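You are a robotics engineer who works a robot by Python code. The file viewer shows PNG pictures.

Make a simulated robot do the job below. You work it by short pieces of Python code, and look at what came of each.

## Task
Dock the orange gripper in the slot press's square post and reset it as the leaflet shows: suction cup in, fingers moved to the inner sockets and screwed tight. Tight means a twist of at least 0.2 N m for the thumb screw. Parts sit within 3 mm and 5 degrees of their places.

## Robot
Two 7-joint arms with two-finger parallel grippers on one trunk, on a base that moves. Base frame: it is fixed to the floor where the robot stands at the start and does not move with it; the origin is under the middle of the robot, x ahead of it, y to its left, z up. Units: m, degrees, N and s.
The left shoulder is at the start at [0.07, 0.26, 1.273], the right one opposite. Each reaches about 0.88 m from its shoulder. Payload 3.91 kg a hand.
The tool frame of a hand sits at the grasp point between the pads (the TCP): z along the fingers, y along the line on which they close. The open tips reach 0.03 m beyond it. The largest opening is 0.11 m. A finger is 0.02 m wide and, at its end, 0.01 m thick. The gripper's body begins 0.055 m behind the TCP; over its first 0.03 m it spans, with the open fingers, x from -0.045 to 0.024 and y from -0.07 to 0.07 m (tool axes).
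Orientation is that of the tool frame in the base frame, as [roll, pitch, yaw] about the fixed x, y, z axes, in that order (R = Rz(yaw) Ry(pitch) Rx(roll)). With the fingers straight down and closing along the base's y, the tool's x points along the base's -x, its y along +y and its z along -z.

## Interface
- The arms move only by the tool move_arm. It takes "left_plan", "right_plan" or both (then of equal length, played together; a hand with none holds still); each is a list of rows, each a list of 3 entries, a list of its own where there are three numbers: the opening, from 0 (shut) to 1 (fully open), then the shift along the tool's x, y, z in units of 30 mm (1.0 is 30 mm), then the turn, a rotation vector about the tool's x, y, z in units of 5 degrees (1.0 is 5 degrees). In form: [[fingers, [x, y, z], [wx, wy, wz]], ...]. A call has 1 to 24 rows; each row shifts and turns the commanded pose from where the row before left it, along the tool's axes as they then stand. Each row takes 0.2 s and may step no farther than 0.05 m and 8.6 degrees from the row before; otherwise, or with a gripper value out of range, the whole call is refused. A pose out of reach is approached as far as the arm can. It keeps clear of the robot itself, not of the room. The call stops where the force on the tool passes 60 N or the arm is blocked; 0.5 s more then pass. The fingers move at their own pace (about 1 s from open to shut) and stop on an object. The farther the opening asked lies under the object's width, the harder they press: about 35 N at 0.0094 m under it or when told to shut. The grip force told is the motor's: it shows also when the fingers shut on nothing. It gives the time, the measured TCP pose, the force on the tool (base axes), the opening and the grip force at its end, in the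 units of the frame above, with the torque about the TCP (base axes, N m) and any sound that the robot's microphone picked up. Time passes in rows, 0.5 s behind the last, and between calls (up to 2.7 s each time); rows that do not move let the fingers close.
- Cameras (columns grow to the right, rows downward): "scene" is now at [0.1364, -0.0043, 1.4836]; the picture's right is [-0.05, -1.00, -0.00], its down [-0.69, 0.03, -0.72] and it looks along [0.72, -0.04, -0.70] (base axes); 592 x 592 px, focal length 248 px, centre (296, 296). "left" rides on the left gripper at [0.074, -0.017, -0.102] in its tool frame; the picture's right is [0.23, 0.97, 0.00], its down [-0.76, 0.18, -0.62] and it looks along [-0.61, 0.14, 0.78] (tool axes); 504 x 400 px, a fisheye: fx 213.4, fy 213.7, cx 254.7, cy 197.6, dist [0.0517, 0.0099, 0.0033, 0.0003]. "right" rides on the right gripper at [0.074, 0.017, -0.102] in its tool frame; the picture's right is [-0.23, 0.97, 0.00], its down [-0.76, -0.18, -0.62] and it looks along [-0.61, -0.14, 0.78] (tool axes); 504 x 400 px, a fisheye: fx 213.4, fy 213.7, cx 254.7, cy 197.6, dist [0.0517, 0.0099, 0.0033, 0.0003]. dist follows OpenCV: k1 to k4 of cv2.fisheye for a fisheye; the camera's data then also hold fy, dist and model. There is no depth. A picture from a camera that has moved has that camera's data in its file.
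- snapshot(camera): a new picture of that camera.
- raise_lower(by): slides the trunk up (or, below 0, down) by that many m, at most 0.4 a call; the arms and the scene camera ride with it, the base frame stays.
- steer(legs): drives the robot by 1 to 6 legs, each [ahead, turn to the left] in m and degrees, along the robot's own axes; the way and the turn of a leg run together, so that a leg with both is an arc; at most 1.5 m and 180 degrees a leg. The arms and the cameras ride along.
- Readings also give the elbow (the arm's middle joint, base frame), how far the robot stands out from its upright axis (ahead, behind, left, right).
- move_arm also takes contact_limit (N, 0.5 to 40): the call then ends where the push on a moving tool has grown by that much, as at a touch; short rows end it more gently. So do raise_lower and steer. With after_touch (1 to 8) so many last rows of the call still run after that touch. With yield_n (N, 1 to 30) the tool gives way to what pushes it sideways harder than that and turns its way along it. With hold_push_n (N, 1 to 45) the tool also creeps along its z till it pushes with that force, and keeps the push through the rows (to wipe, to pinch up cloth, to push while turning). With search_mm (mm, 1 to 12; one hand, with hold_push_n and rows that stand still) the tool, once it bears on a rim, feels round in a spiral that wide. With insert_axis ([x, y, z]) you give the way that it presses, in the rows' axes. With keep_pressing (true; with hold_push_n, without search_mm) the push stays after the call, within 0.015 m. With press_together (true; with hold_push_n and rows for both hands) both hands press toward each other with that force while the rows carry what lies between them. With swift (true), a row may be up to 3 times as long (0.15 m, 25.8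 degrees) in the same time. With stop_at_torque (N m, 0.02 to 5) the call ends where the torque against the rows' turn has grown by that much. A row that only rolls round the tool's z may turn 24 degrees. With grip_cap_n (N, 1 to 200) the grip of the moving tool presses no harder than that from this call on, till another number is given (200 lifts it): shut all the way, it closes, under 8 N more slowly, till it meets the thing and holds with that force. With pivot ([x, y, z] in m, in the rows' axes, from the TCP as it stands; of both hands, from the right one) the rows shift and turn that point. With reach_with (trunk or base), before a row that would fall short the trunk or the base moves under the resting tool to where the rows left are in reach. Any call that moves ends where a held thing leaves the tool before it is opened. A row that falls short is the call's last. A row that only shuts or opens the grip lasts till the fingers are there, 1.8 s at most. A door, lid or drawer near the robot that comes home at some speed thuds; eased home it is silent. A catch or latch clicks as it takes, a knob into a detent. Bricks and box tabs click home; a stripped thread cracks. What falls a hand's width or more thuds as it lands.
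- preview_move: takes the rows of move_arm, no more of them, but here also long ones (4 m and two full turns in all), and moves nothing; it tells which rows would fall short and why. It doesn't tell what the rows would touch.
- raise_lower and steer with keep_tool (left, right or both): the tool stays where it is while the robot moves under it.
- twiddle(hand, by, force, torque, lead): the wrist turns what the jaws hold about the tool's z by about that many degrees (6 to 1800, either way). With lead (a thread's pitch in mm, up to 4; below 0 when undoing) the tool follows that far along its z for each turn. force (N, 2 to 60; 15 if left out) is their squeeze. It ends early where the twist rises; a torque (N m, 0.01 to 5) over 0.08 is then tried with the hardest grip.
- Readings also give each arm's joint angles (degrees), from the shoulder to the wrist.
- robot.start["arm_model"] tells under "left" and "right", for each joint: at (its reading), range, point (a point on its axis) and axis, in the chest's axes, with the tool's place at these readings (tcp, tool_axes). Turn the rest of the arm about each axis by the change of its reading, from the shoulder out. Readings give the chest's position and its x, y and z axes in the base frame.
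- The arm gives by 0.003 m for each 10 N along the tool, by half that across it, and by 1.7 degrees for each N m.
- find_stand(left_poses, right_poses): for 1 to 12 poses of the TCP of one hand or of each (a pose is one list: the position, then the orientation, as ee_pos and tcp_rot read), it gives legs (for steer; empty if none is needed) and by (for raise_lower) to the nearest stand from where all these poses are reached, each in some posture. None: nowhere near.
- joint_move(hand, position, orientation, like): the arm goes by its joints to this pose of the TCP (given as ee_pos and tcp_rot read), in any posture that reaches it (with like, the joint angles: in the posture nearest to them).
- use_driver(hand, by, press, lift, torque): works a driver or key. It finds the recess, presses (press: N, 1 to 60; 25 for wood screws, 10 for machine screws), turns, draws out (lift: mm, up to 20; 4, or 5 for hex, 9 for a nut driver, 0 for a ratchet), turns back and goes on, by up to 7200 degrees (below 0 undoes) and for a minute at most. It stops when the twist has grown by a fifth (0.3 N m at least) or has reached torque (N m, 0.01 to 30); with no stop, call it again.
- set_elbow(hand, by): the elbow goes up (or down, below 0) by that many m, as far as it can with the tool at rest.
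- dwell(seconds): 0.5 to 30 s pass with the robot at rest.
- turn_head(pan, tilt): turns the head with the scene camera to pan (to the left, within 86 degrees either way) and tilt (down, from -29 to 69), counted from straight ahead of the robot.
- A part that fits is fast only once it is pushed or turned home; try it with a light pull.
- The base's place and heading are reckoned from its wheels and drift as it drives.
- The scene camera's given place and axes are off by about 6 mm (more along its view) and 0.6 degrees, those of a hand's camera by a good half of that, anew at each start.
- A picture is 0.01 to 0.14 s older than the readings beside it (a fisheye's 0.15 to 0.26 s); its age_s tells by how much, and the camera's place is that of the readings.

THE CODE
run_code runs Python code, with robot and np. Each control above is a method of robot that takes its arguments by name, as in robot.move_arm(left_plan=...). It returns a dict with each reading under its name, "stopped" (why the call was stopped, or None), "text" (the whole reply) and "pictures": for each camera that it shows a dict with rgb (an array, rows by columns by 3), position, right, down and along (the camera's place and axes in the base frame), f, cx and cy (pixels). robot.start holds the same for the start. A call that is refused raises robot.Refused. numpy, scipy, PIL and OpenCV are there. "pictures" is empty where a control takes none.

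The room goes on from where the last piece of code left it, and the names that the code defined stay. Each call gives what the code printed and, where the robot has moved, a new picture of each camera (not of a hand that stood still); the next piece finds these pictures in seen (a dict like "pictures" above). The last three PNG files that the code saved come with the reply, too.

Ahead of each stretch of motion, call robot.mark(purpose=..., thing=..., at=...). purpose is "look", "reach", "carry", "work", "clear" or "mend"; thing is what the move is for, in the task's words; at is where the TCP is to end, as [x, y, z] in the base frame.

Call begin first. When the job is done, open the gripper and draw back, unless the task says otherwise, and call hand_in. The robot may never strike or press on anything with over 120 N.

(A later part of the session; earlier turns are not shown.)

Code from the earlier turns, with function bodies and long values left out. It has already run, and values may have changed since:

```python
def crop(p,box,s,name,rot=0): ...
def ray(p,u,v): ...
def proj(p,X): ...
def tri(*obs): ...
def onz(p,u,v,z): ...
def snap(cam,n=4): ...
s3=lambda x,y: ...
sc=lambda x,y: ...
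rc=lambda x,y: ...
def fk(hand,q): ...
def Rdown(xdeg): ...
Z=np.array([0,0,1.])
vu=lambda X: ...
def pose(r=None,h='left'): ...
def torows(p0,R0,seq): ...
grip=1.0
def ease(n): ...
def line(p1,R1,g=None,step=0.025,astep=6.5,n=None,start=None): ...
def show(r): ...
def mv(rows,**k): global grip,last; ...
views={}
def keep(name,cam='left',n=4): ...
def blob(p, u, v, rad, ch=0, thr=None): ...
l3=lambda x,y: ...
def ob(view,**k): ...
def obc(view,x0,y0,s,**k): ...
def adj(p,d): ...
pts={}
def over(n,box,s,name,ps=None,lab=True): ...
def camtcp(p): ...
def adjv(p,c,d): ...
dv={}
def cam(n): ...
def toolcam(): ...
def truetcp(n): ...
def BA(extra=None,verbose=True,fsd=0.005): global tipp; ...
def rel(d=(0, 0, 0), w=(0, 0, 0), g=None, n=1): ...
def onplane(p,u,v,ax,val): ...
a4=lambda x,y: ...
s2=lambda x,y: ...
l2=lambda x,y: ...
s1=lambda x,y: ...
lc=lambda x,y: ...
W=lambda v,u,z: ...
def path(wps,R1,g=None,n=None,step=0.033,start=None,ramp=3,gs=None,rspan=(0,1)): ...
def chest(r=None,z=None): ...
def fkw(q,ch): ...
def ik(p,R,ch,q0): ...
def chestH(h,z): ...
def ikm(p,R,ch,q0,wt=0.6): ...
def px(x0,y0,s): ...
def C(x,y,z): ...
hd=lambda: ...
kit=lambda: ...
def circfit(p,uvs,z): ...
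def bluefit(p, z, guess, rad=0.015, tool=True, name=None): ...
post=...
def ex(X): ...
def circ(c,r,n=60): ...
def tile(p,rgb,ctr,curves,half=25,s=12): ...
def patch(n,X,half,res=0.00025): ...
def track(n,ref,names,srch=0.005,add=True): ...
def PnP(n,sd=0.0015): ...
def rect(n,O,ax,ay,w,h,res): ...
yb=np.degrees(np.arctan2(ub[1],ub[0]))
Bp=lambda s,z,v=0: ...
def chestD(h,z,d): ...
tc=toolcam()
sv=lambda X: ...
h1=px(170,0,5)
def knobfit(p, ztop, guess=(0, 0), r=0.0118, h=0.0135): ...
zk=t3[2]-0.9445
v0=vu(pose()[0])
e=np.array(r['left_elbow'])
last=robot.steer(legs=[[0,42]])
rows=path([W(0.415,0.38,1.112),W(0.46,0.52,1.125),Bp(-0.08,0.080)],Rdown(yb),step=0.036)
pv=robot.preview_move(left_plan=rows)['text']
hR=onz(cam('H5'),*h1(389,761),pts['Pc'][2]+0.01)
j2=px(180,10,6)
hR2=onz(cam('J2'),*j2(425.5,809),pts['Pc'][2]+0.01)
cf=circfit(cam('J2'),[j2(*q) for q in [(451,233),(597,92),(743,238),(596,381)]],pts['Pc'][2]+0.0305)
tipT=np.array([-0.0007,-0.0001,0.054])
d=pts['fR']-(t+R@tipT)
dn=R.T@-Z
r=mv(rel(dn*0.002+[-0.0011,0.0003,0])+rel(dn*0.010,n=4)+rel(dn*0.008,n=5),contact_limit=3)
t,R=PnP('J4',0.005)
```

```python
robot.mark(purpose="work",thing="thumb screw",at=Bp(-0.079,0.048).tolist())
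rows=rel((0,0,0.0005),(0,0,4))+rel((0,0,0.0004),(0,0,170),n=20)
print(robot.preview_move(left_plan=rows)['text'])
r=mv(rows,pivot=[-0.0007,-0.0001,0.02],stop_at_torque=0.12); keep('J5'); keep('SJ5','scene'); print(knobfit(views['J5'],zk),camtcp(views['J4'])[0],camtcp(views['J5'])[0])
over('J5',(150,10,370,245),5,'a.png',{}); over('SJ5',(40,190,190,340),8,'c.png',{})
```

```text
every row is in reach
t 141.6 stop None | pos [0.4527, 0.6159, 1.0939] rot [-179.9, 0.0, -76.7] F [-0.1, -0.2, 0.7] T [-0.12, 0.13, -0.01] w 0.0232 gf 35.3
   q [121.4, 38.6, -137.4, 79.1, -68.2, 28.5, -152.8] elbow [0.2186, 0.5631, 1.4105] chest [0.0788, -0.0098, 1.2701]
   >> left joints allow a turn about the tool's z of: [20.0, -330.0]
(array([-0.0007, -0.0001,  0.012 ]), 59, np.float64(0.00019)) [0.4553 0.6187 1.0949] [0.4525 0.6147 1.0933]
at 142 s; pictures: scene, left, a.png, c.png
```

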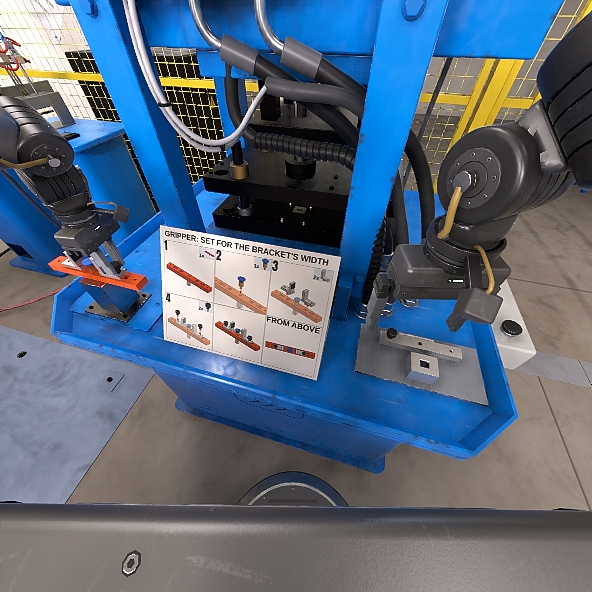

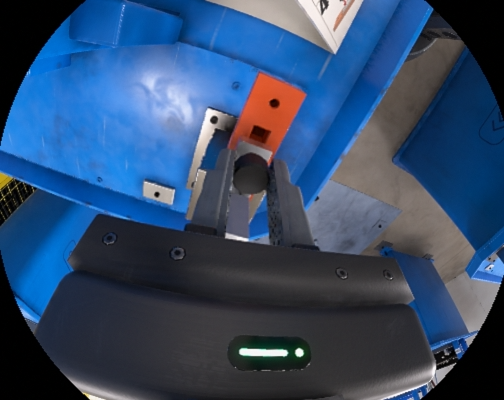

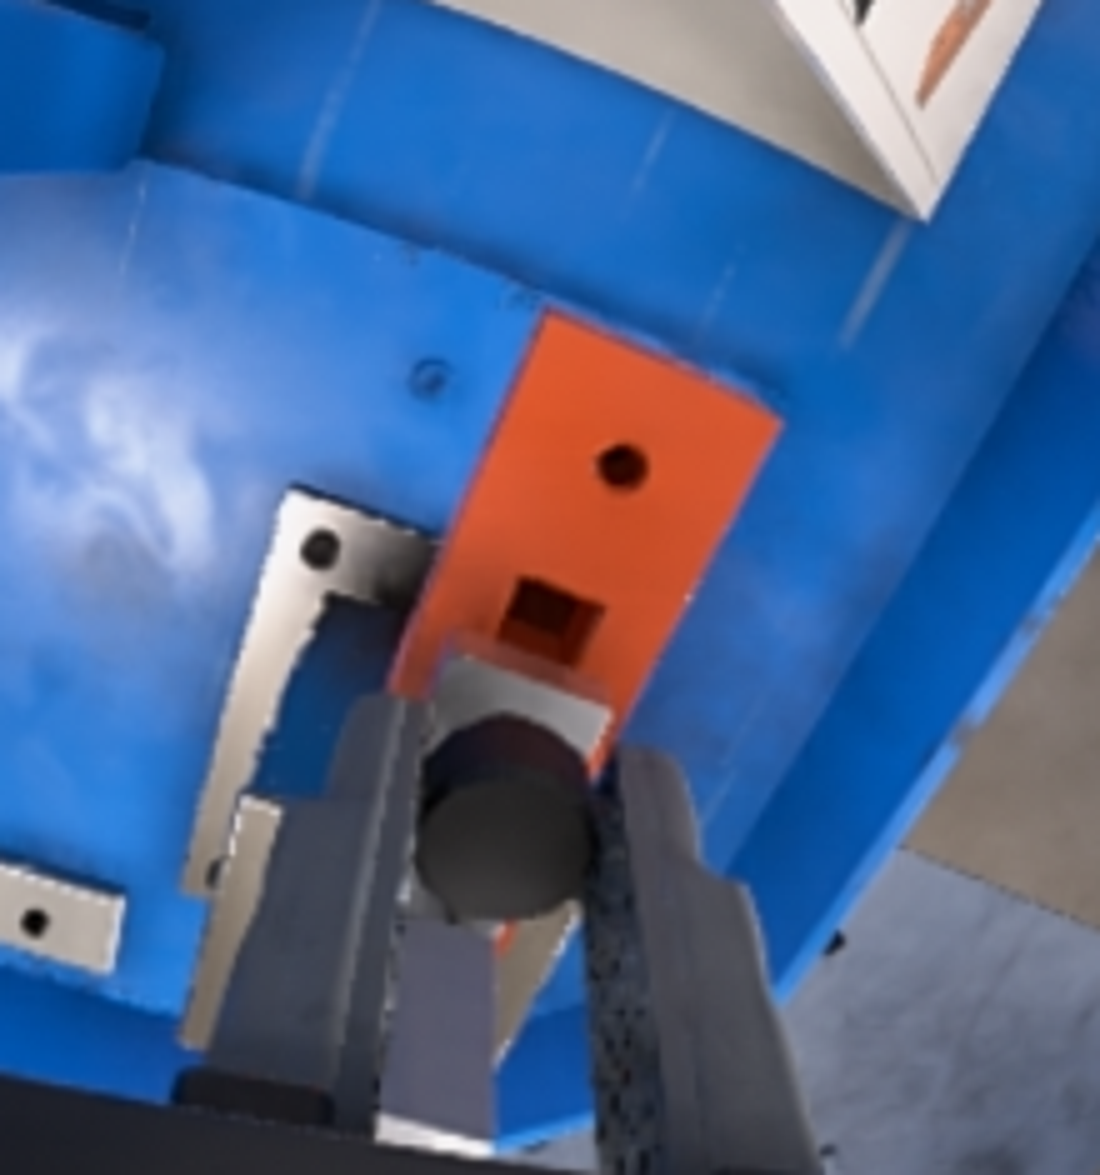

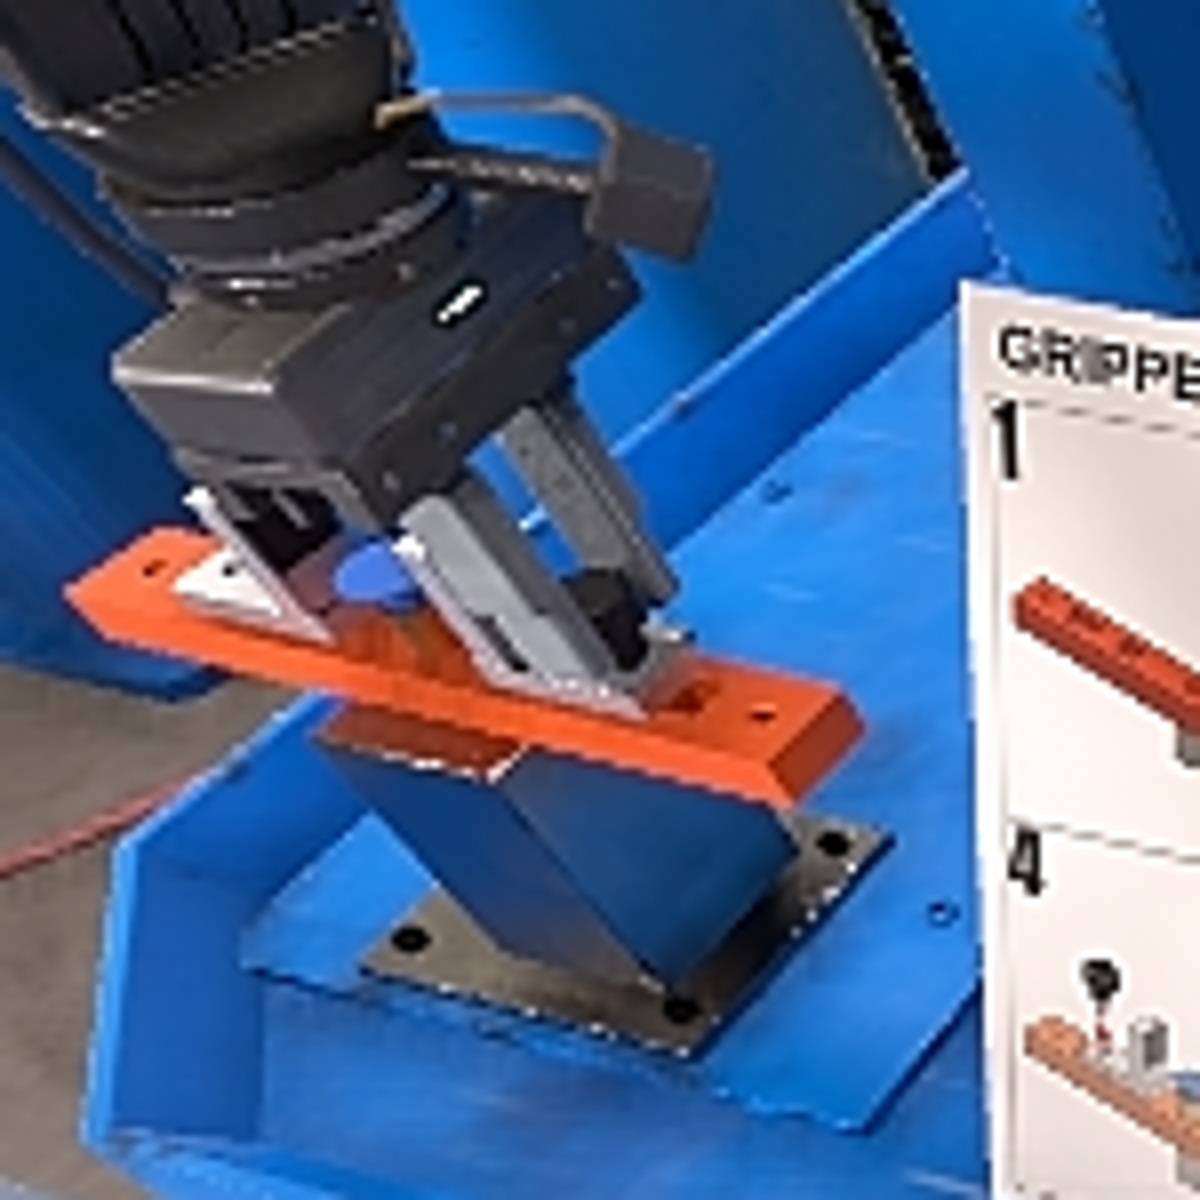

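```python
r=mv(rel((0,0,-0.0015))+rel(n=3))
if r['left_wrist_force'][2]<-1.2:
    r=mv(rel((0,0,0.0012))+rel(g=0.275,n=2)+rel((-0.0007,-0.0001,0),g=0.275)+rel(w=(0,0,-210),g=0.275,n=11),stop_at_torque=0.15)
    keep('J6'); keep('SJ6','scene'); dv['J6']=np.r_[dv['J4'][:2],0,0,0,0]; track('J6','J4',['pNR','pFR','pFL']); t,R=PnP('J6',0.005); print(sv(t),knobfit(views['J6'],zk))
    over('J6',(150,10,400,245),5,'a.png',post())
```

```text
t 142.4 stop None | pos [0.4527, 0.616, 1.094] rot [-179.8, 0.0, -76.7] F [-0.2, 0.3, -1.4] T [-0.04, 0.09, -0.03] w 0.0232 gf 34.6
   q [121.5, 38.6, -137.4, 79.2, -68.2, 28.4, -152.7] elbow [0.2186, 0.5631, 1.4105] chest [0.0788, -0.0094, 1.2701]
   >> left joints allow a turn about the tool's z of: [20.0, -330.0]
t 146.5 stop None | pos [0.4536, 0.6163, 1.0934] rot [179.8, -0.1, 133.2] F [-0.3, -1.0, -0.3] T [-0.01, 0.03, 0.01] w 0.0304 gf 0.1
   q [116.8, 40.8, -126.9, 76.4, -76.6, 23.5, 53.0] elbow [0.2143, 0.5712, 1.3896] chest [0.0768, -0.0095, 1.2715]
   >> left joints allow a turn about the tool's z of: [230.0, -120.0]
{'pNR': ([3.0, 3.3], 0.26), 'pFR': ([-3.6, -0.1], 0.43), 'pFL': ([-3.7, 1.5], 0.58)}
Traceback (most recent call last):
  File "code79", line 5, in <module>
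    keep('J6'); keep('SJ6','scene'); dv['J6']=np.r_[dv['J4'][:2],0,0,0,0]; track('J6','J4',['pNR','pFR','pFL']); t,R=PnP('J6',0.005); print(sv(t),knobfit(views['J6'],zk))
                                                                                                                     ~~~^^^^^^^^^^^^
  File "code54", line 20, in PnP
    s=least_squares(lambda d:np.r_[(proj(adjv(p,cal[p['cam']],d),X)-uv).ravel()/0.35,d/np.array([sd,sd,0.0008,.002,.002,.005])],np.zeros(6),x_scale=0.001)
  File "code54", line 20, in <lambda>
    s=least_squares(lambda d:np.r_[(proj(adjv(p,cal[p['cam']],d),X)-uv).ravel()/0.35,d/np.array([sd,sd,0.0008,.002,.002,.005])],np.zeros(6),x_scale=0.001)
                                    ~~~~^^^^^^^^^^^^^^^^^^^^^^^^^^^
  File "code3", line 16, in proj
    X=np.asarray(X,float); d=X-np.array(p['position'])
                             ~^~~~~~~~~~~~~~~~~~~~~~~~
ValueError: operands could not be broadcast together with shapes (0,) (3,)
at 146 s; pictures: scene, left
```

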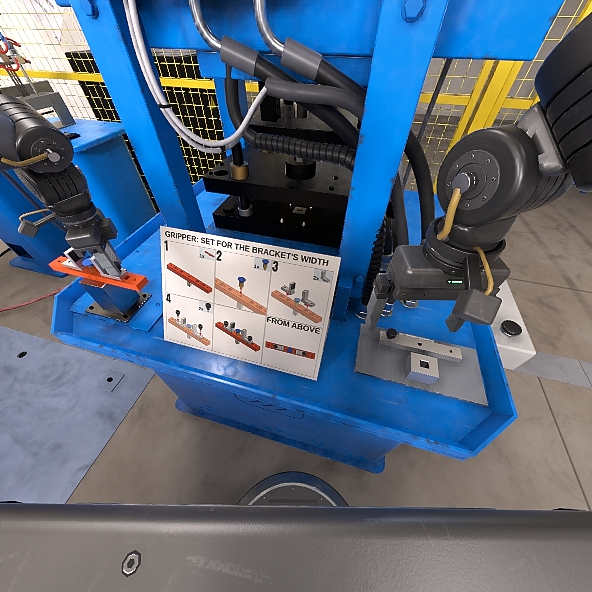

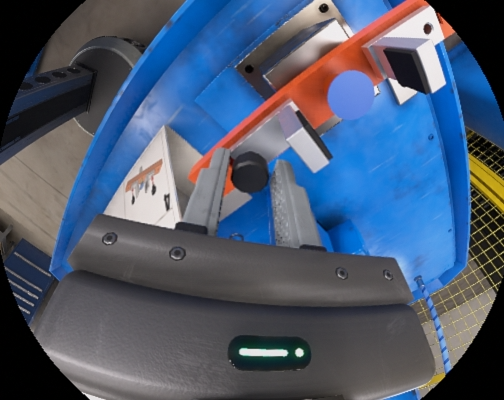

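```python
print(knobfit(views['J6'],zk))
over('J6',(200,0,460,220),5,'a.png',post())
```

```text
(array([ 0.0001, -0.0009,  0.012 ]), 60, np.float64(0.00014))
at 146 s; pictures: a.png
```

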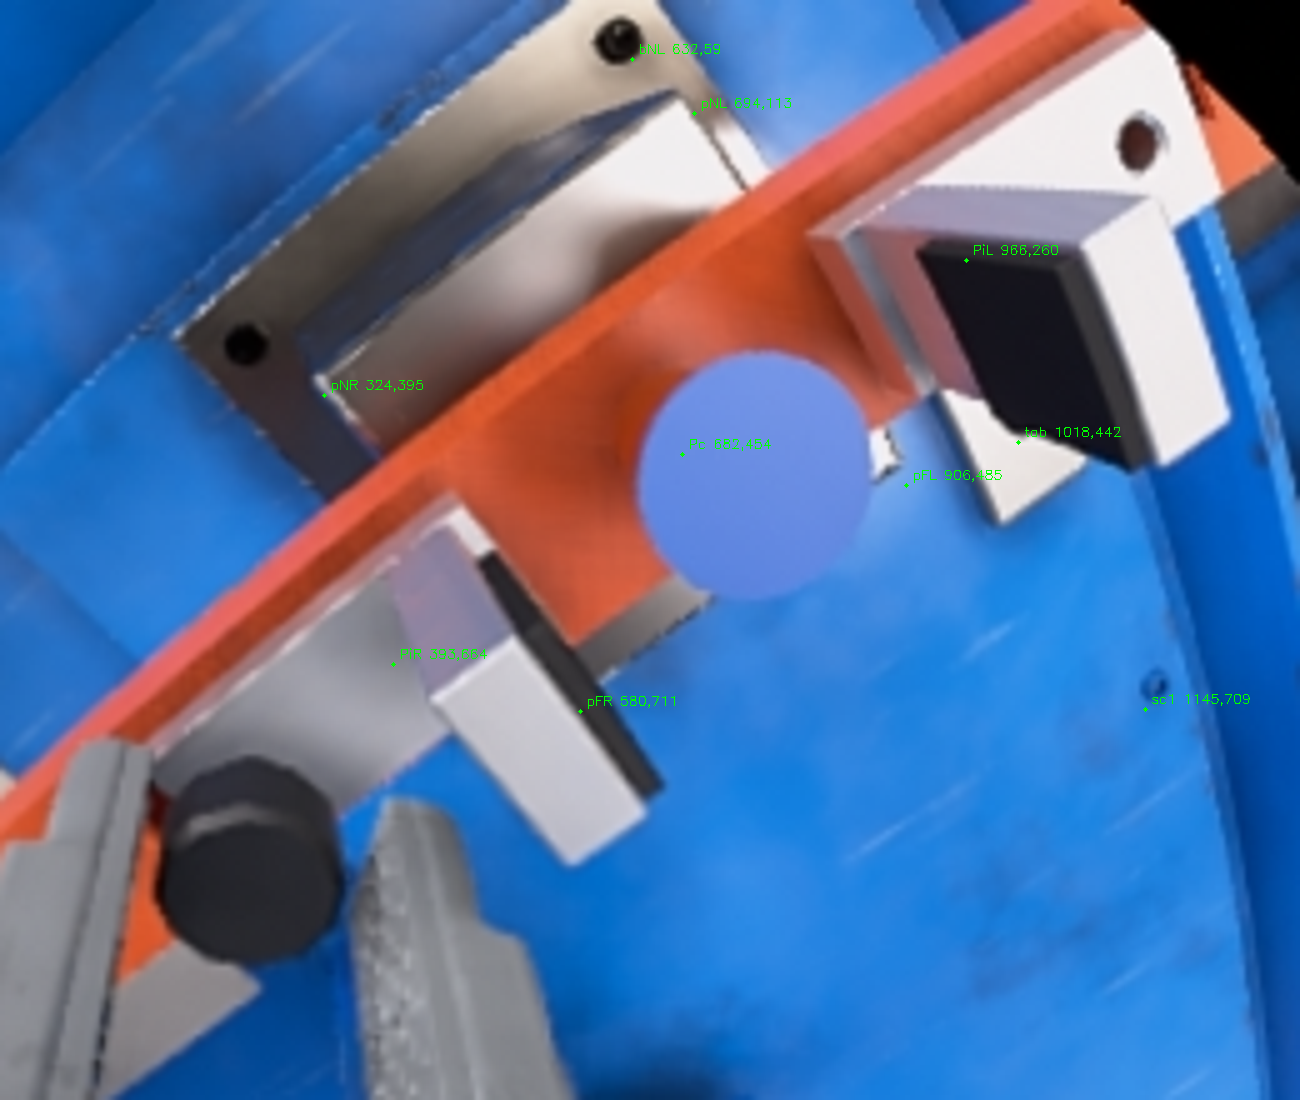

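```python
obc('J6',200,0,5,bNL=(617,40),pNL=(679,93),pNR=(313,380),pFL=(903,463),sc1=(1153,686),bNR=(247,345)); t,R=PnP('J6',0.005); print(sv(t))
r=mv(rel((0,-0.0007,0)))
last=robot.twiddle(hand='left',by=720,force=20,torque=0.3,lead=1.0); show(last); print({k:v for k,v in last.items() if k not in robot.start})
keep('J7'); keep('SJ7','scene'); print(knobfit(views['J7'],zk),camtcp(views['J6'])[0],camtcp(views['J7'])[0])
over('J7',(150,10,400,245),5,'a.png',{}); over('SJ7',(70,220,160,310),12,'c.png',{})
```

```text
pnp J6 maxres 1.05 [0.4527 0.6199 1.0934] [179.65  -0.18 132.05] [ -1.2   1.3  -0.5   1.8  -2.2 -18.8]
[-0.0788 -0.0003  0.0542]
t 146.9 stop None | pos [0.4518, 0.616, 1.0912] rot [179.9, -0.1, 133.0] F [0.8, 0.0, -0.3] T [-0.02, -0.02, -0.01] w 0.0304 gf 0.1
   q [116.8, 41.0, -126.9, 76.7, -76.6, 23.4, 52.9] elbow [0.214, 0.5773, 1.3907] chest [0.0769, -0.0093, 1.2714]
   >> left joints allow a turn about the tool's z of: [230.0, -120.0]
t 173.7 stop None | pos [0.4535, 0.6163, 1.0914] rot [179.5, -0.4, -47.0] F [-1.1, -0.5, 0.8] T [0.01, 0.01, 0.0] w 0.0377 gf 0.0
   q [115.0, 41.2, -123.8, 74.7, -78.8, 23.0, -128.9] elbow [0.2167, 0.5772, 1.3825] chest [0.0766, -0.0097, 1.271]
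   >> fingers rolled: 720.0
   >> strokes: 5
{'left_mean force': [-0.21, 0.05, 0.27], 'right_mean force': [0.28, 0.03, 0.25], 'fingers rolled': 720.0, 'strokes': 5}
(array([ 0.0006, -0.0001,  0.012 ]), 60, np.float64(0.00013)) [0.4538 0.6186 1.0939] [0.4542 0.616  1.0912]
at 174 s; pictures: scene, left, a.png, c.png
```

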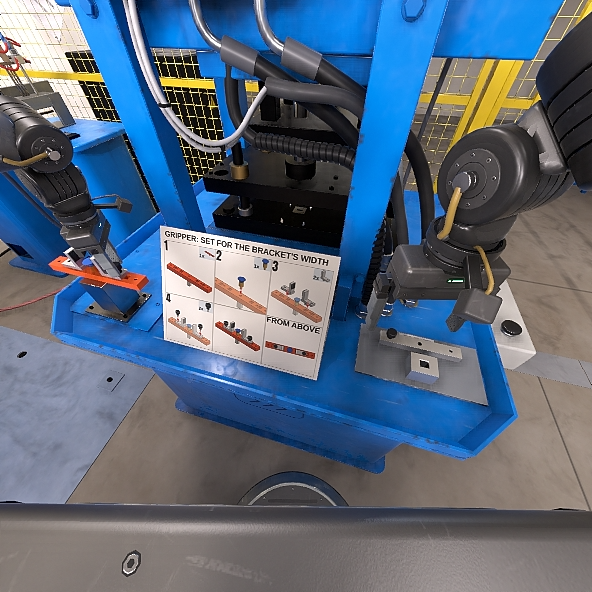

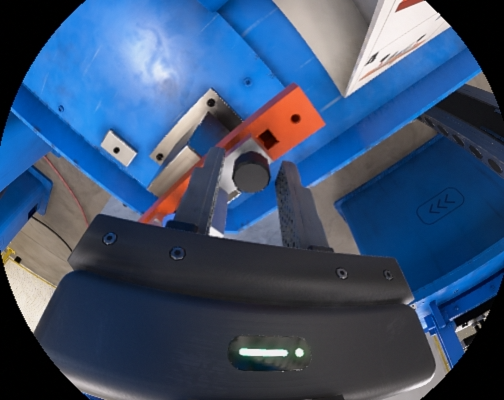

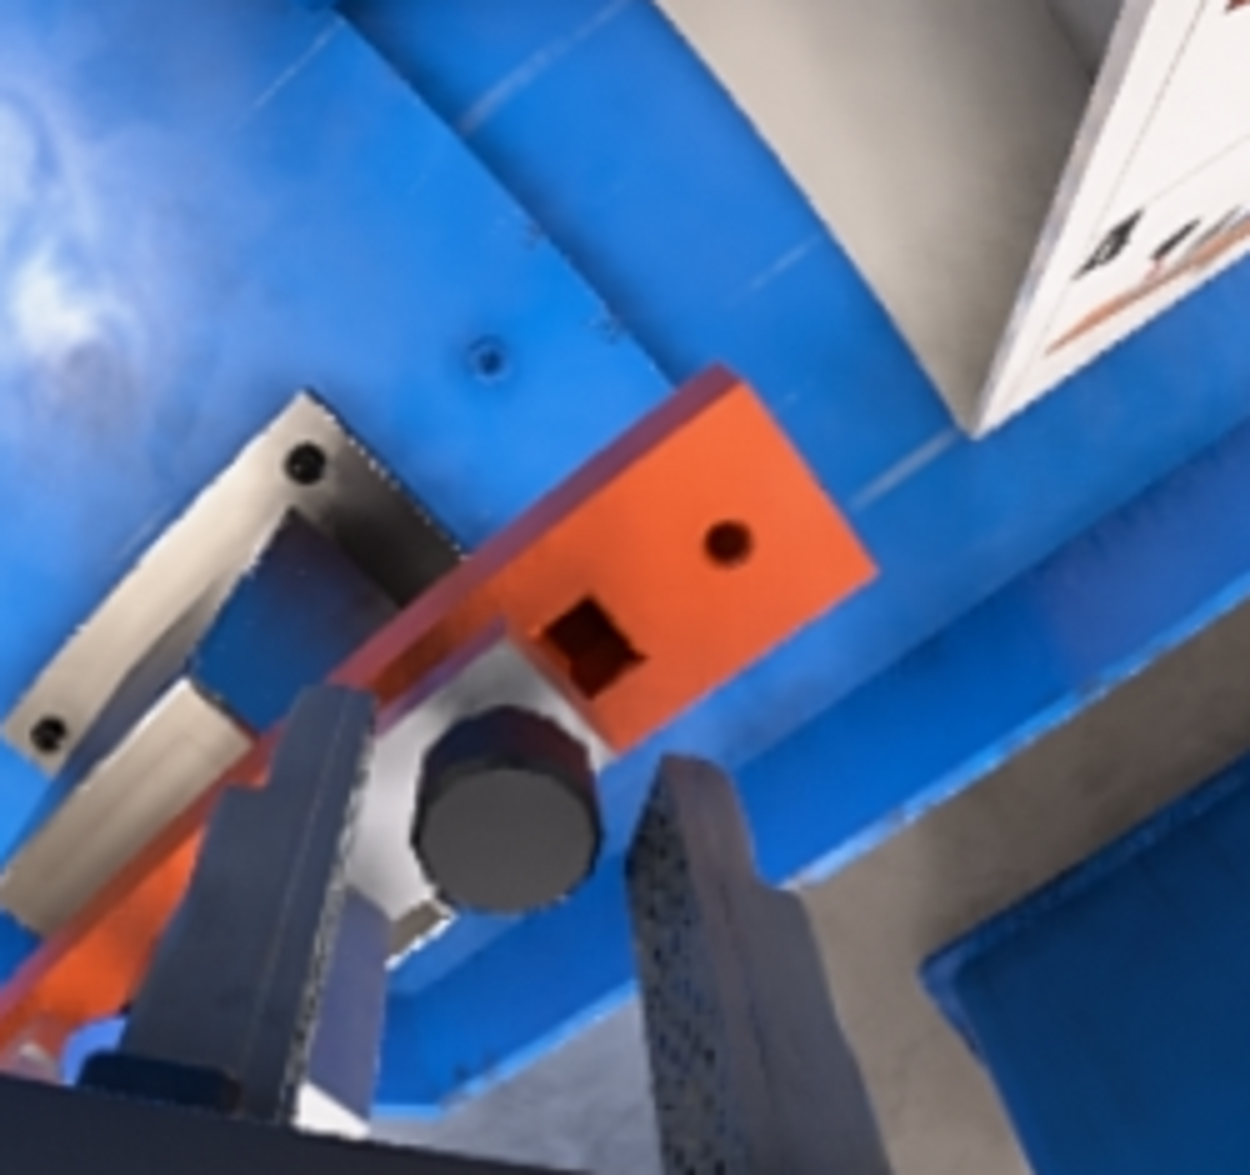

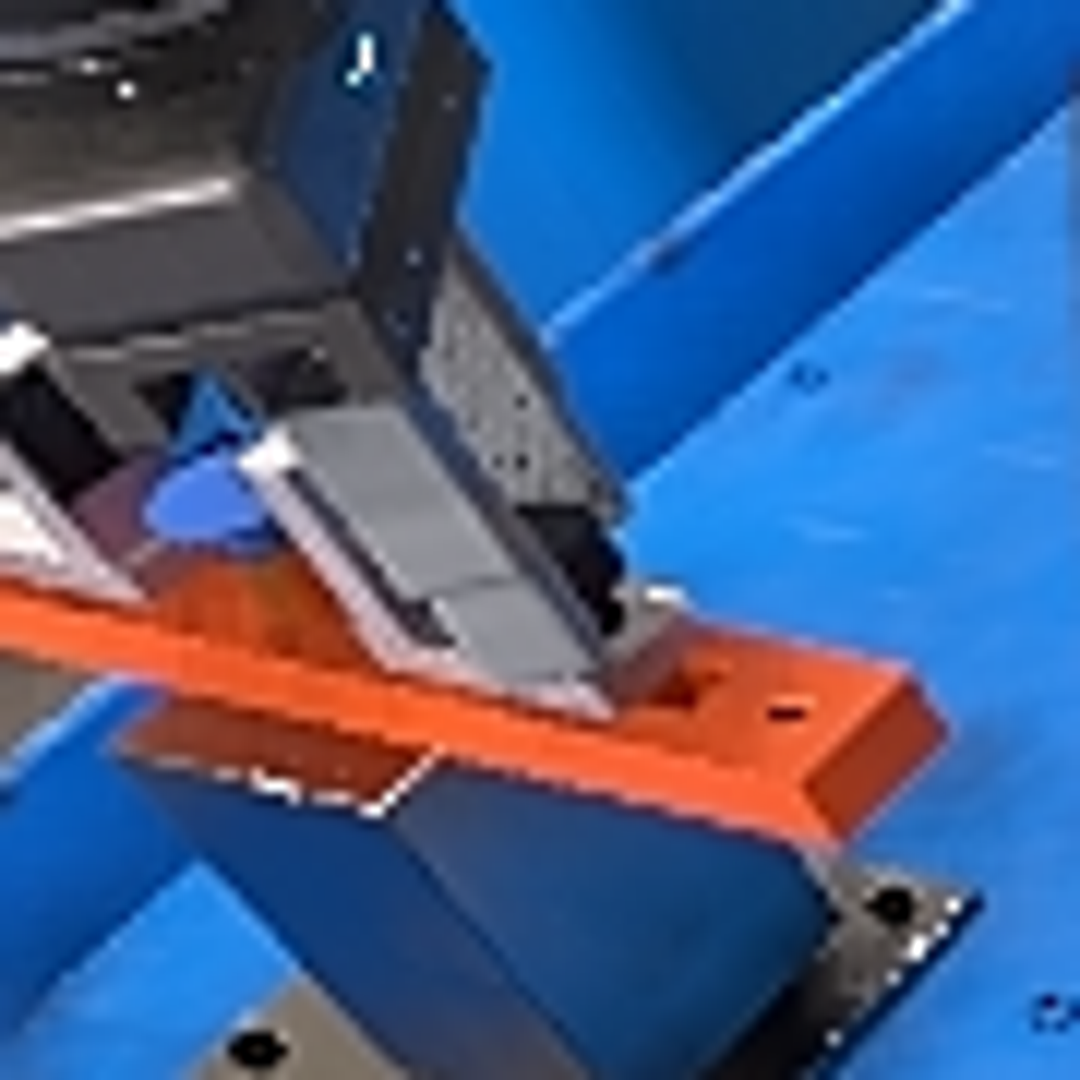

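```python
print(last['text'])
print(grip, zk)
keep('S0','left'); keep('S0s','scene')
from PIL import Image
Image.fromarray(views['S0']['rgb']).resize((1008,800),Image.LANCZOS).save('a.png')
Image.fromarray(views['S0s']['rgb']).crop((60,200,180,320)).resize((960,960),Image.LANCZOS).save('b.png')
```

```text
t: 173.7
left_ee_pos: [0.4535, 0.6163, 1.0914]
left_tcp_rot: [179.5, -0.4, -47.0]
left_wrist_force: [-1.1, -0.5, 0.8]
left_mean force: [-0.21, 0.05, 0.27]
left_ft_torque: [0.01, 0.01, 0.0]
left_width: 0.0377
left_gripper_force: 0.0
left_joint angles: [115.0, 41.2, -123.8, 74.7, -78.8, 23.0, -128.9]
left_elbow: [0.2167, 0.5772, 1.3825]
right_ee_pos: [0.4611, -0.0413, 1.2025]
right_tcp_rot: [179.9, 0.0, -157.9]
right_wrist_force: [1.0, -0.5, 0.8]
right_mean force: [0.28, 0.03, 0.25]
right_ft_torque: [0.0, 0.04, 0.01]
right_width: 0.11
right_gripper_force: 0.0
right_joint angles: [129.6, 30.1, -91.8, 138.9, -74.0, 35.7, -156.6]
right_elbow: [0.5487, -0.2783, 1.4908]
trunk travel left (down, up): [-0.782, 0.158]
robot x, y, heading: [0.0758, -0.0059, 21.9]
stands out: [0.651, 0.284, 0.57, 0.488]
chest position: [0.0766, -0.0097, 1.271]
chest axes: [[0.927, 0.375, 0.0], [-0.375, 0.927, 0.0003], [0.0001, -0.0003, 1.0]]
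head pan, tilt: [0.0, 48.0]
fingers rolled: 720.0
strokes: 5
0.275 0.01337755701096599
at 174 s; pictures: a.png, b.png
```

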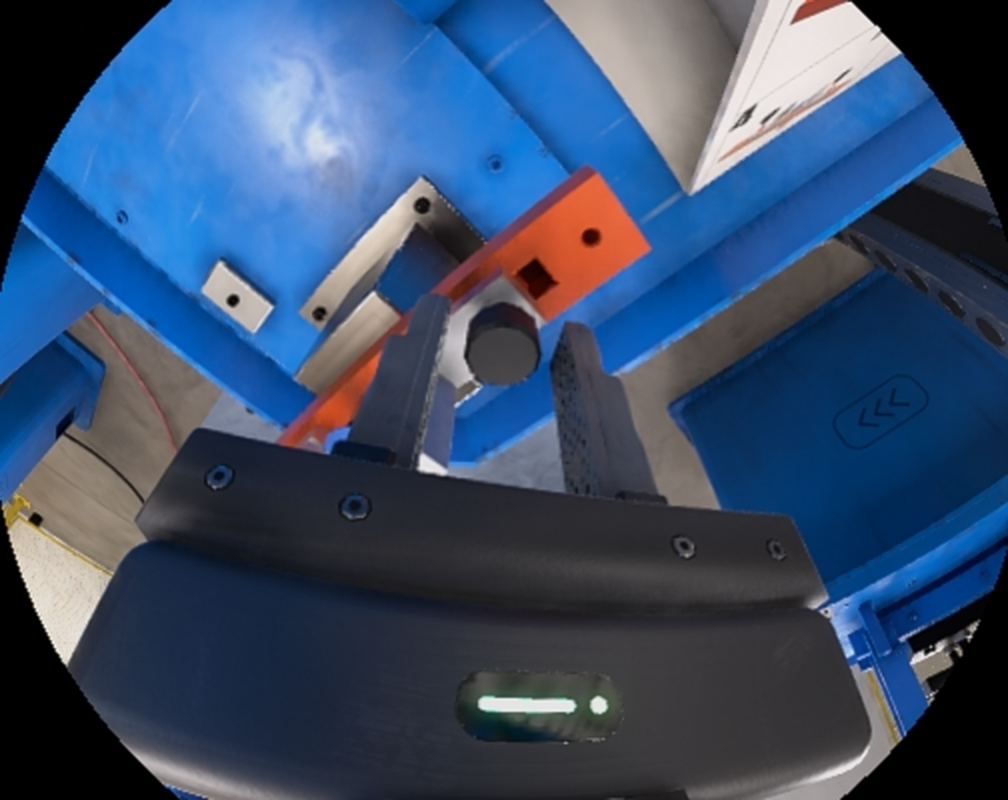

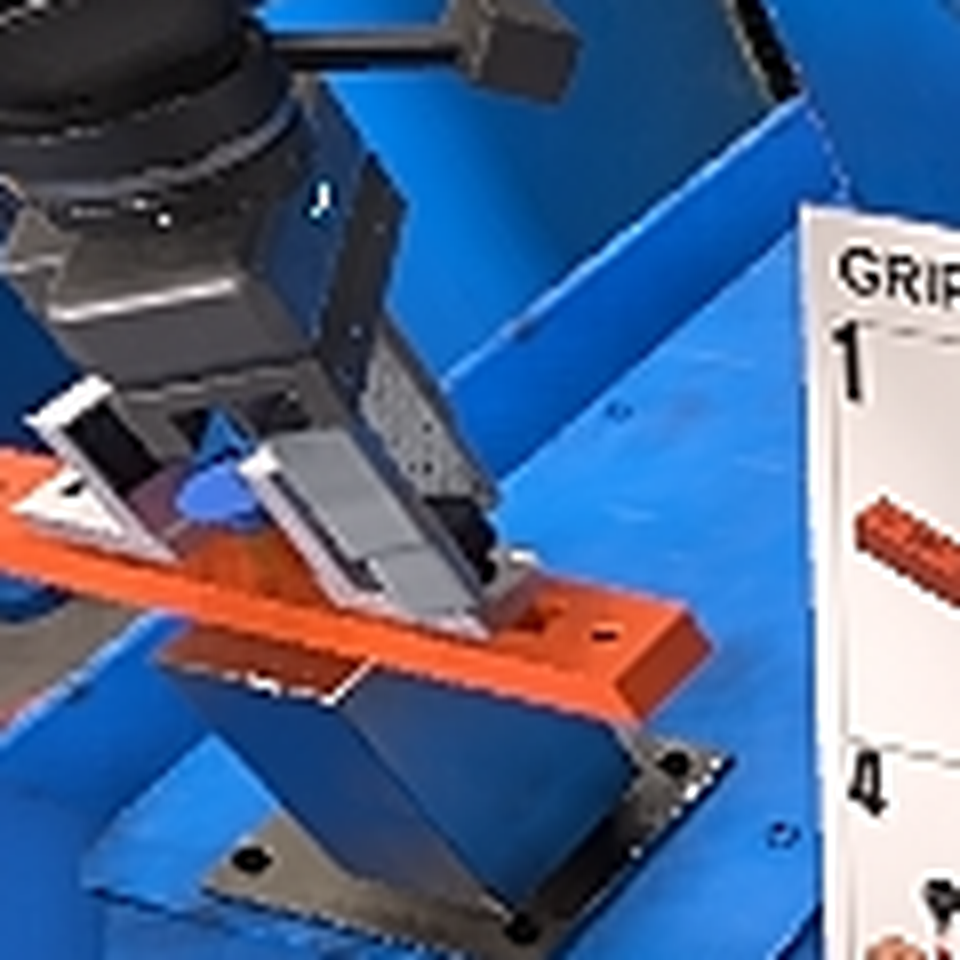

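```python
p,R=pose()
robot.mark(purpose='work',thing='thumb screw',at=[float(p[0]),float(p[1]),1.091])
rows=rel((0.0005,0,-0.002),(0,0,-3),g=0.275)+rel((0,0,-0.002),(0,0,-7),g=0.275)
for a in (14,20,22,22,22,20,13,7): rows+=rel(w=(0,0,-a),g=0.275)
rows+=rel(g=0.0)
r=mv(rows)
keep('S1','left'); print(knobfit(views['S1'],zk+0.004))
Image.fromarray(views['S1']['rgb']).crop((180,110,320,250)).resize((840,840),Image.LANCZOS).save('a.png')
```

```text
t 176.5 stop None | pos [0.4528, 0.6176, 1.0973] rot [-179.8, 0.6, 102.8] F [-0.3, 1.3, 1.8] T [-0.03, 0.0, -0.02] w 0.0236 gf 35.1
   q [116.4, 40.8, -125.9, 75.2, -77.7, 24.2, 21.6] elbow [0.2195, 0.5761, 1.3934] chest [0.0765, -0.0092, 1.271]
   >> left joints allow a turn about the tool's z of: [200.0, -150.0]
(array([ 0.0003, -0.0002,  0.0119]), 60, np.float64(0.00013))
at 177 s; pictures: scene, left, a.png
```

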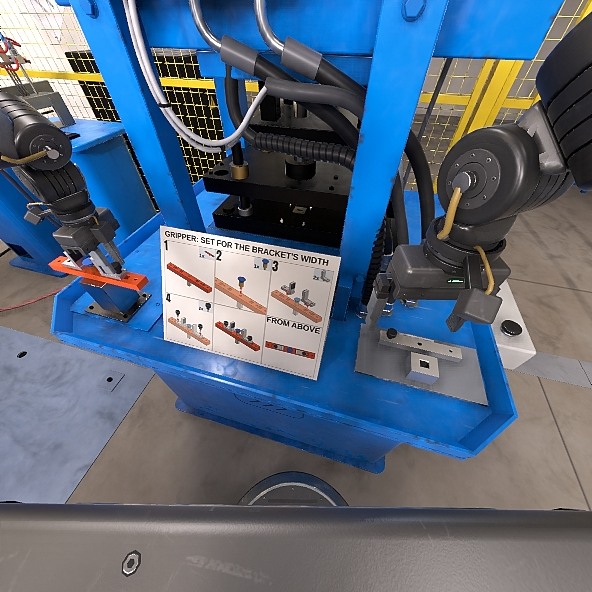

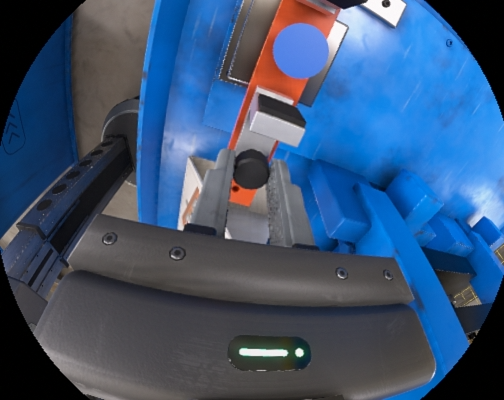

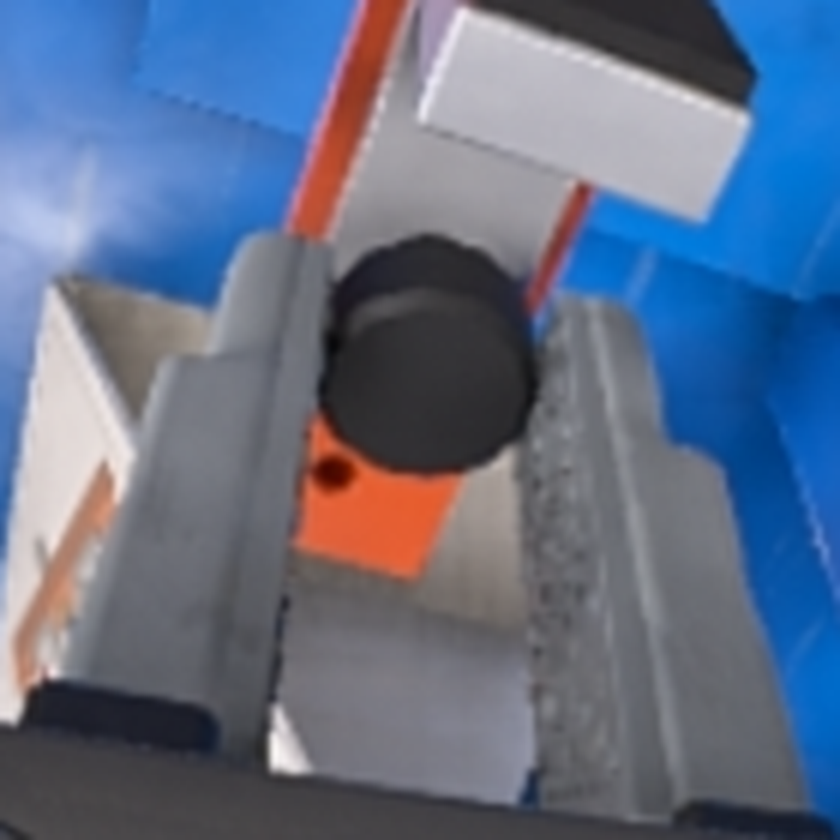

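```python
r=robot.twiddle(hand='left',by=1800,force=20,torque=0.3,lead=1.0); last=r; show(r)
keep('S2','left'); print(knobfit(views['S2'],zk+0.004))
Image.fromarray(views['S2']['rgb']).crop((180,110,320,250)).resize((840,840),Image.LANCZOS).save('a.png')
keep('S2s','scene')
Image.fromarray(views['S2s']['rgb']).crop((60,200,180,320)).resize((960,960),Image.LANCZOS).save('b.png')
```

```text
t 230.0 stop the twist at the wrist rose to the torque asked for | pos [0.4533, 0.6128, 1.0943] rot [-179.7, 0.2, 116.3] F [-0.8, 0.6, 0.4] T [-0.02, 0.01, -0.01] w 0.0571 gf 0.1
   q [118.2, 40.3, -129.5, 77.4, -74.8, 25.4, 37.4] elbow [0.2166, 0.5732, 1.3967] chest [0.0771, -0.0092, 1.2704]
   >> fingers rolled: 967.0
   >> strokes: 9
   >> stopped: the twist at the wrist rose to the torque asked for
(array([ 0.0043, -0.0005,  0.0118]), 60, np.float64(0.00013))
at 230 s; pictures: scene, left, a.png, b.png
```

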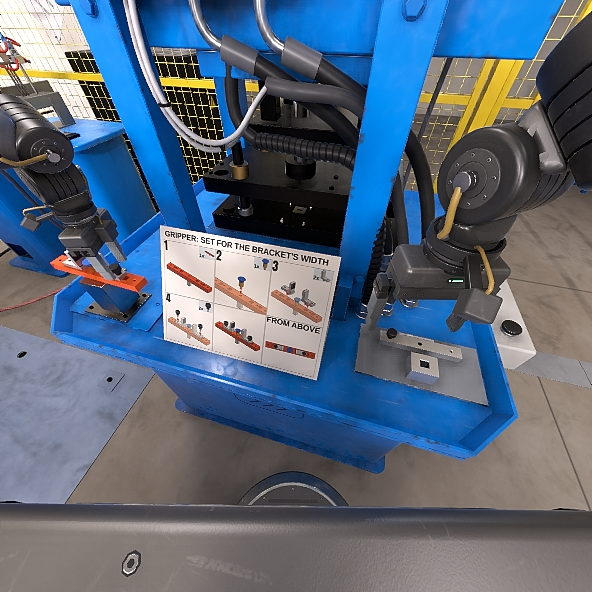

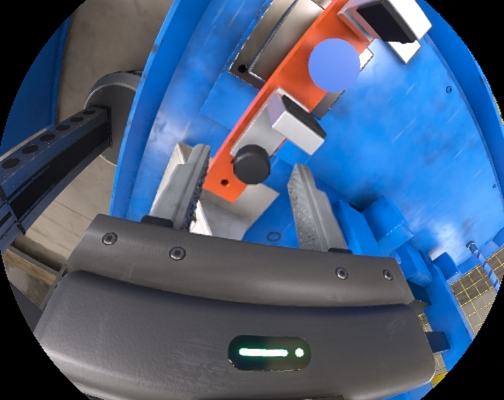

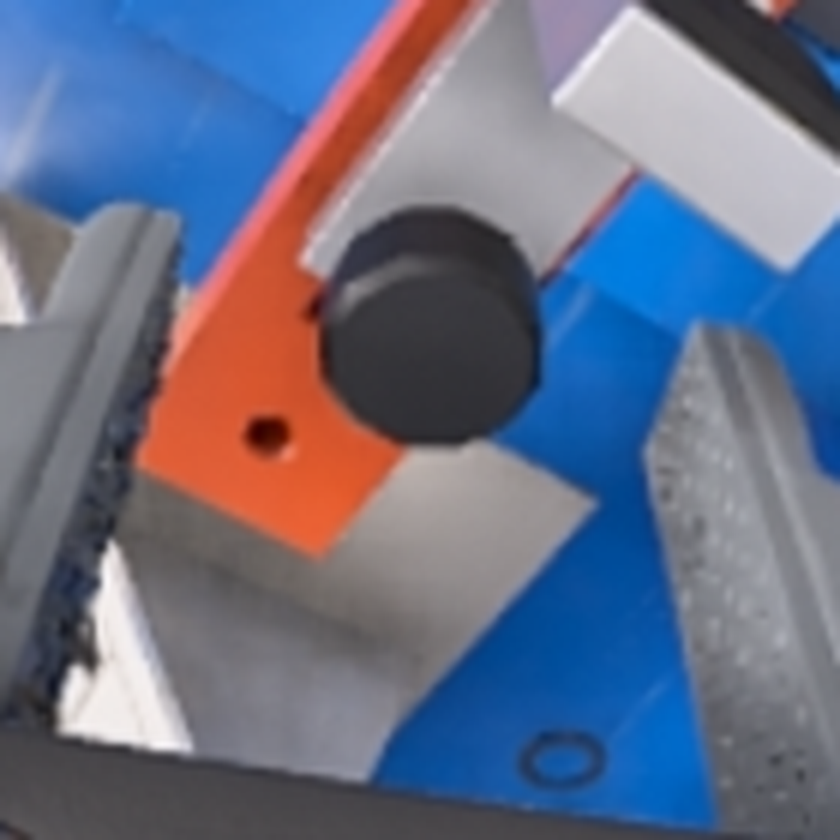

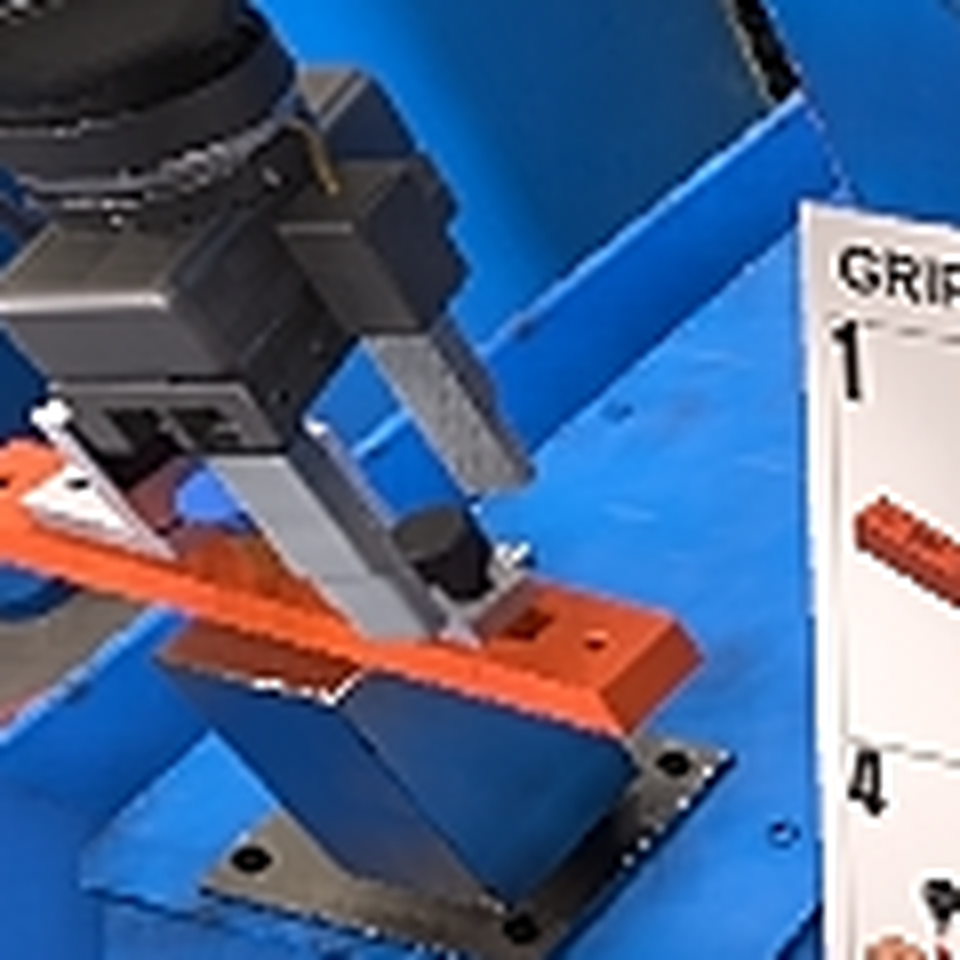

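```python
np.set_printoptions(precision=5,suppress=True)
names=list(views)[-14:]
for n in names:
    v=views[n]
    if v.get('cam')!='left': continue
    try:
        z=zk
        g=(0.004,0) if n=='S2' else (0,0)
        if n in('S1','S2'): z=zk+0.005
        for i in range(4):
            x,ne,e=knobfit(v,z,guess=g); z=(z+0.102+0.004)*0.0118/x[2]-0.106; g=x[:2]
        print(n,'tcp',v['tcp'][0],'w',v['w'],'knob',x,ne,e,'zk',round(z,5),'top',round(v['tcp'][0][2]-z,5))
    except Exception as ex: print(n,ex)
over('S2',(150,0,450,260),4,'a.png',post())
```

```text
J4 tcp [0.4537 0.6171 1.0946] w 0.0232 knob [-0.00013 -0.0002   0.0118 ] 60 0.00013 zk 0.01246 top 1.08214
J5 tcp [0.4527 0.6159 1.0939] w 0.0232 knob [ 0.00012 -0.00024  0.0118 ] 59 0.00014 zk 0.01201 top 1.08189
J6 tcp [0.4536 0.6163 1.0934] w 0.0304 knob [ 0.0011  -0.00106  0.01179] 60 0.00013 zk 0.01184 top 1.08156
J7 tcp [0.4535 0.6163 1.0914] w 0.0377 knob [ 0.00188 -0.00041  0.0118 ] 60 0.00013 zk 0.01132 top 1.08008
S0 tcp [0.4535 0.6163 1.0914] w 0.0377 knob [ 0.00188 -0.00041  0.01181] 60 0.00014 zk 0.01116 top 1.08024
S1 tcp [0.4528 0.6176 1.0973] w 0.0236 knob [ 0.00089 -0.00029  0.01179] 60 0.00013 zk 0.01641 top 1.08089
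S2 tcp [0.4533 0.6128 1.0943] w 0.0571 knob [ 0.00405 -0.00044  0.0118 ] 60 0.00013 zk 0.01773 top 1.07657
at 230 s; pictures: a.png
```

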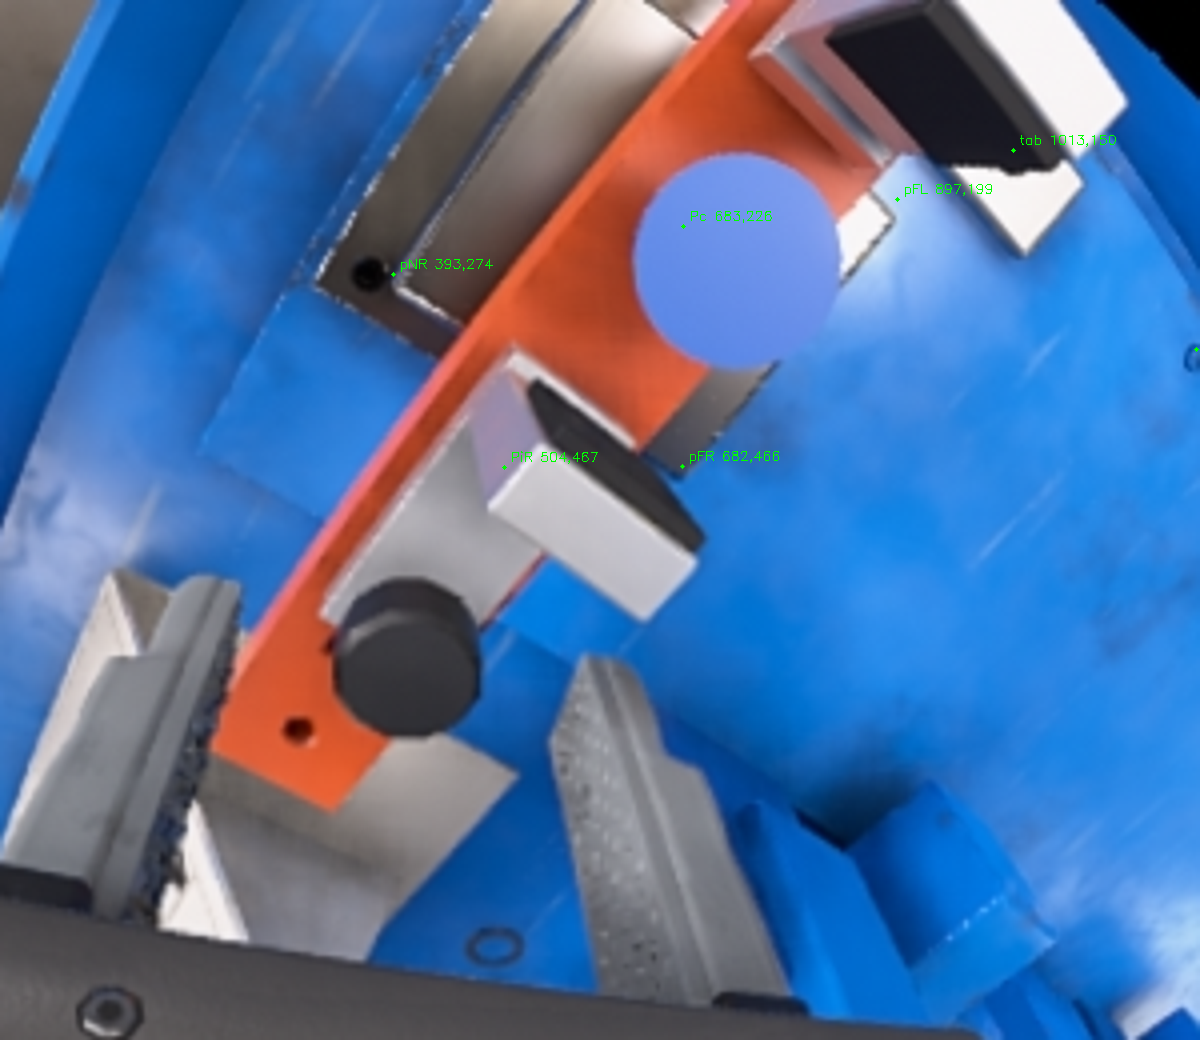

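```python
p,R=pose()
robot.mark(purpose='work',thing='thumb screw',at=(p+R@np.array([0.0034,0,0.002])).tolist())
rows=rel((0.0034,0,0.002),g=0.275,n=3)+rel(g=0.0)
r=mv(rows)
r=mv(rel(w=(0,0,10.8),g=0.0,n=24),stop_at_torque=0.25)
keep('S3','left'); print(knobfit(views['S3'],0.0157))
```

```text
t 231.3 stop None | pos [0.4502, 0.6161, 1.0916] rot [-179.7, 0.2, 116.2] F [-0.4, -0.6, -0.3] T [0.03, 0.03, -0.02] w 0.0232 gf 35.3
   q [118.0, 40.6, -129.7, 77.4, -74.7, 25.2, 36.9] elbow [0.2117, 0.5738, 1.3955] chest [0.0769, -0.0095, 1.2704]
   >> left joints allow a turn about the tool's z of: [210.0, -130.0]
t 232.6 stop stopped in row 4 (left hand): the torque grew by the amount asked; the commanded pose is now the measured one | pos [0.4497, 0.6161, 1.0916] rot [-179.6, 0.1, 115.6] F [0.3, -1.0, 0.5] T [0.11, 0.07, -0.01] w 0.0232 gf 35.1
   q [118.1, 40.7, -129.7, 77.5, -74.7, 25.1, 36.3] elbow [0.2132, 0.5745, 1.3961] chest [0.077, -0.0094, 1.2704]
   >> left joints allow a turn about the tool's z of: [210.0, -140.0]
   >> stopped in row 4 (left hand): the torque grew by the amount asked; the commanded pose is now the measured one
(array([ 0.00066, -0.00031,  0.01183]), 60, np.float64(0.00015))
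at 233 s; pictures: scene, left
```

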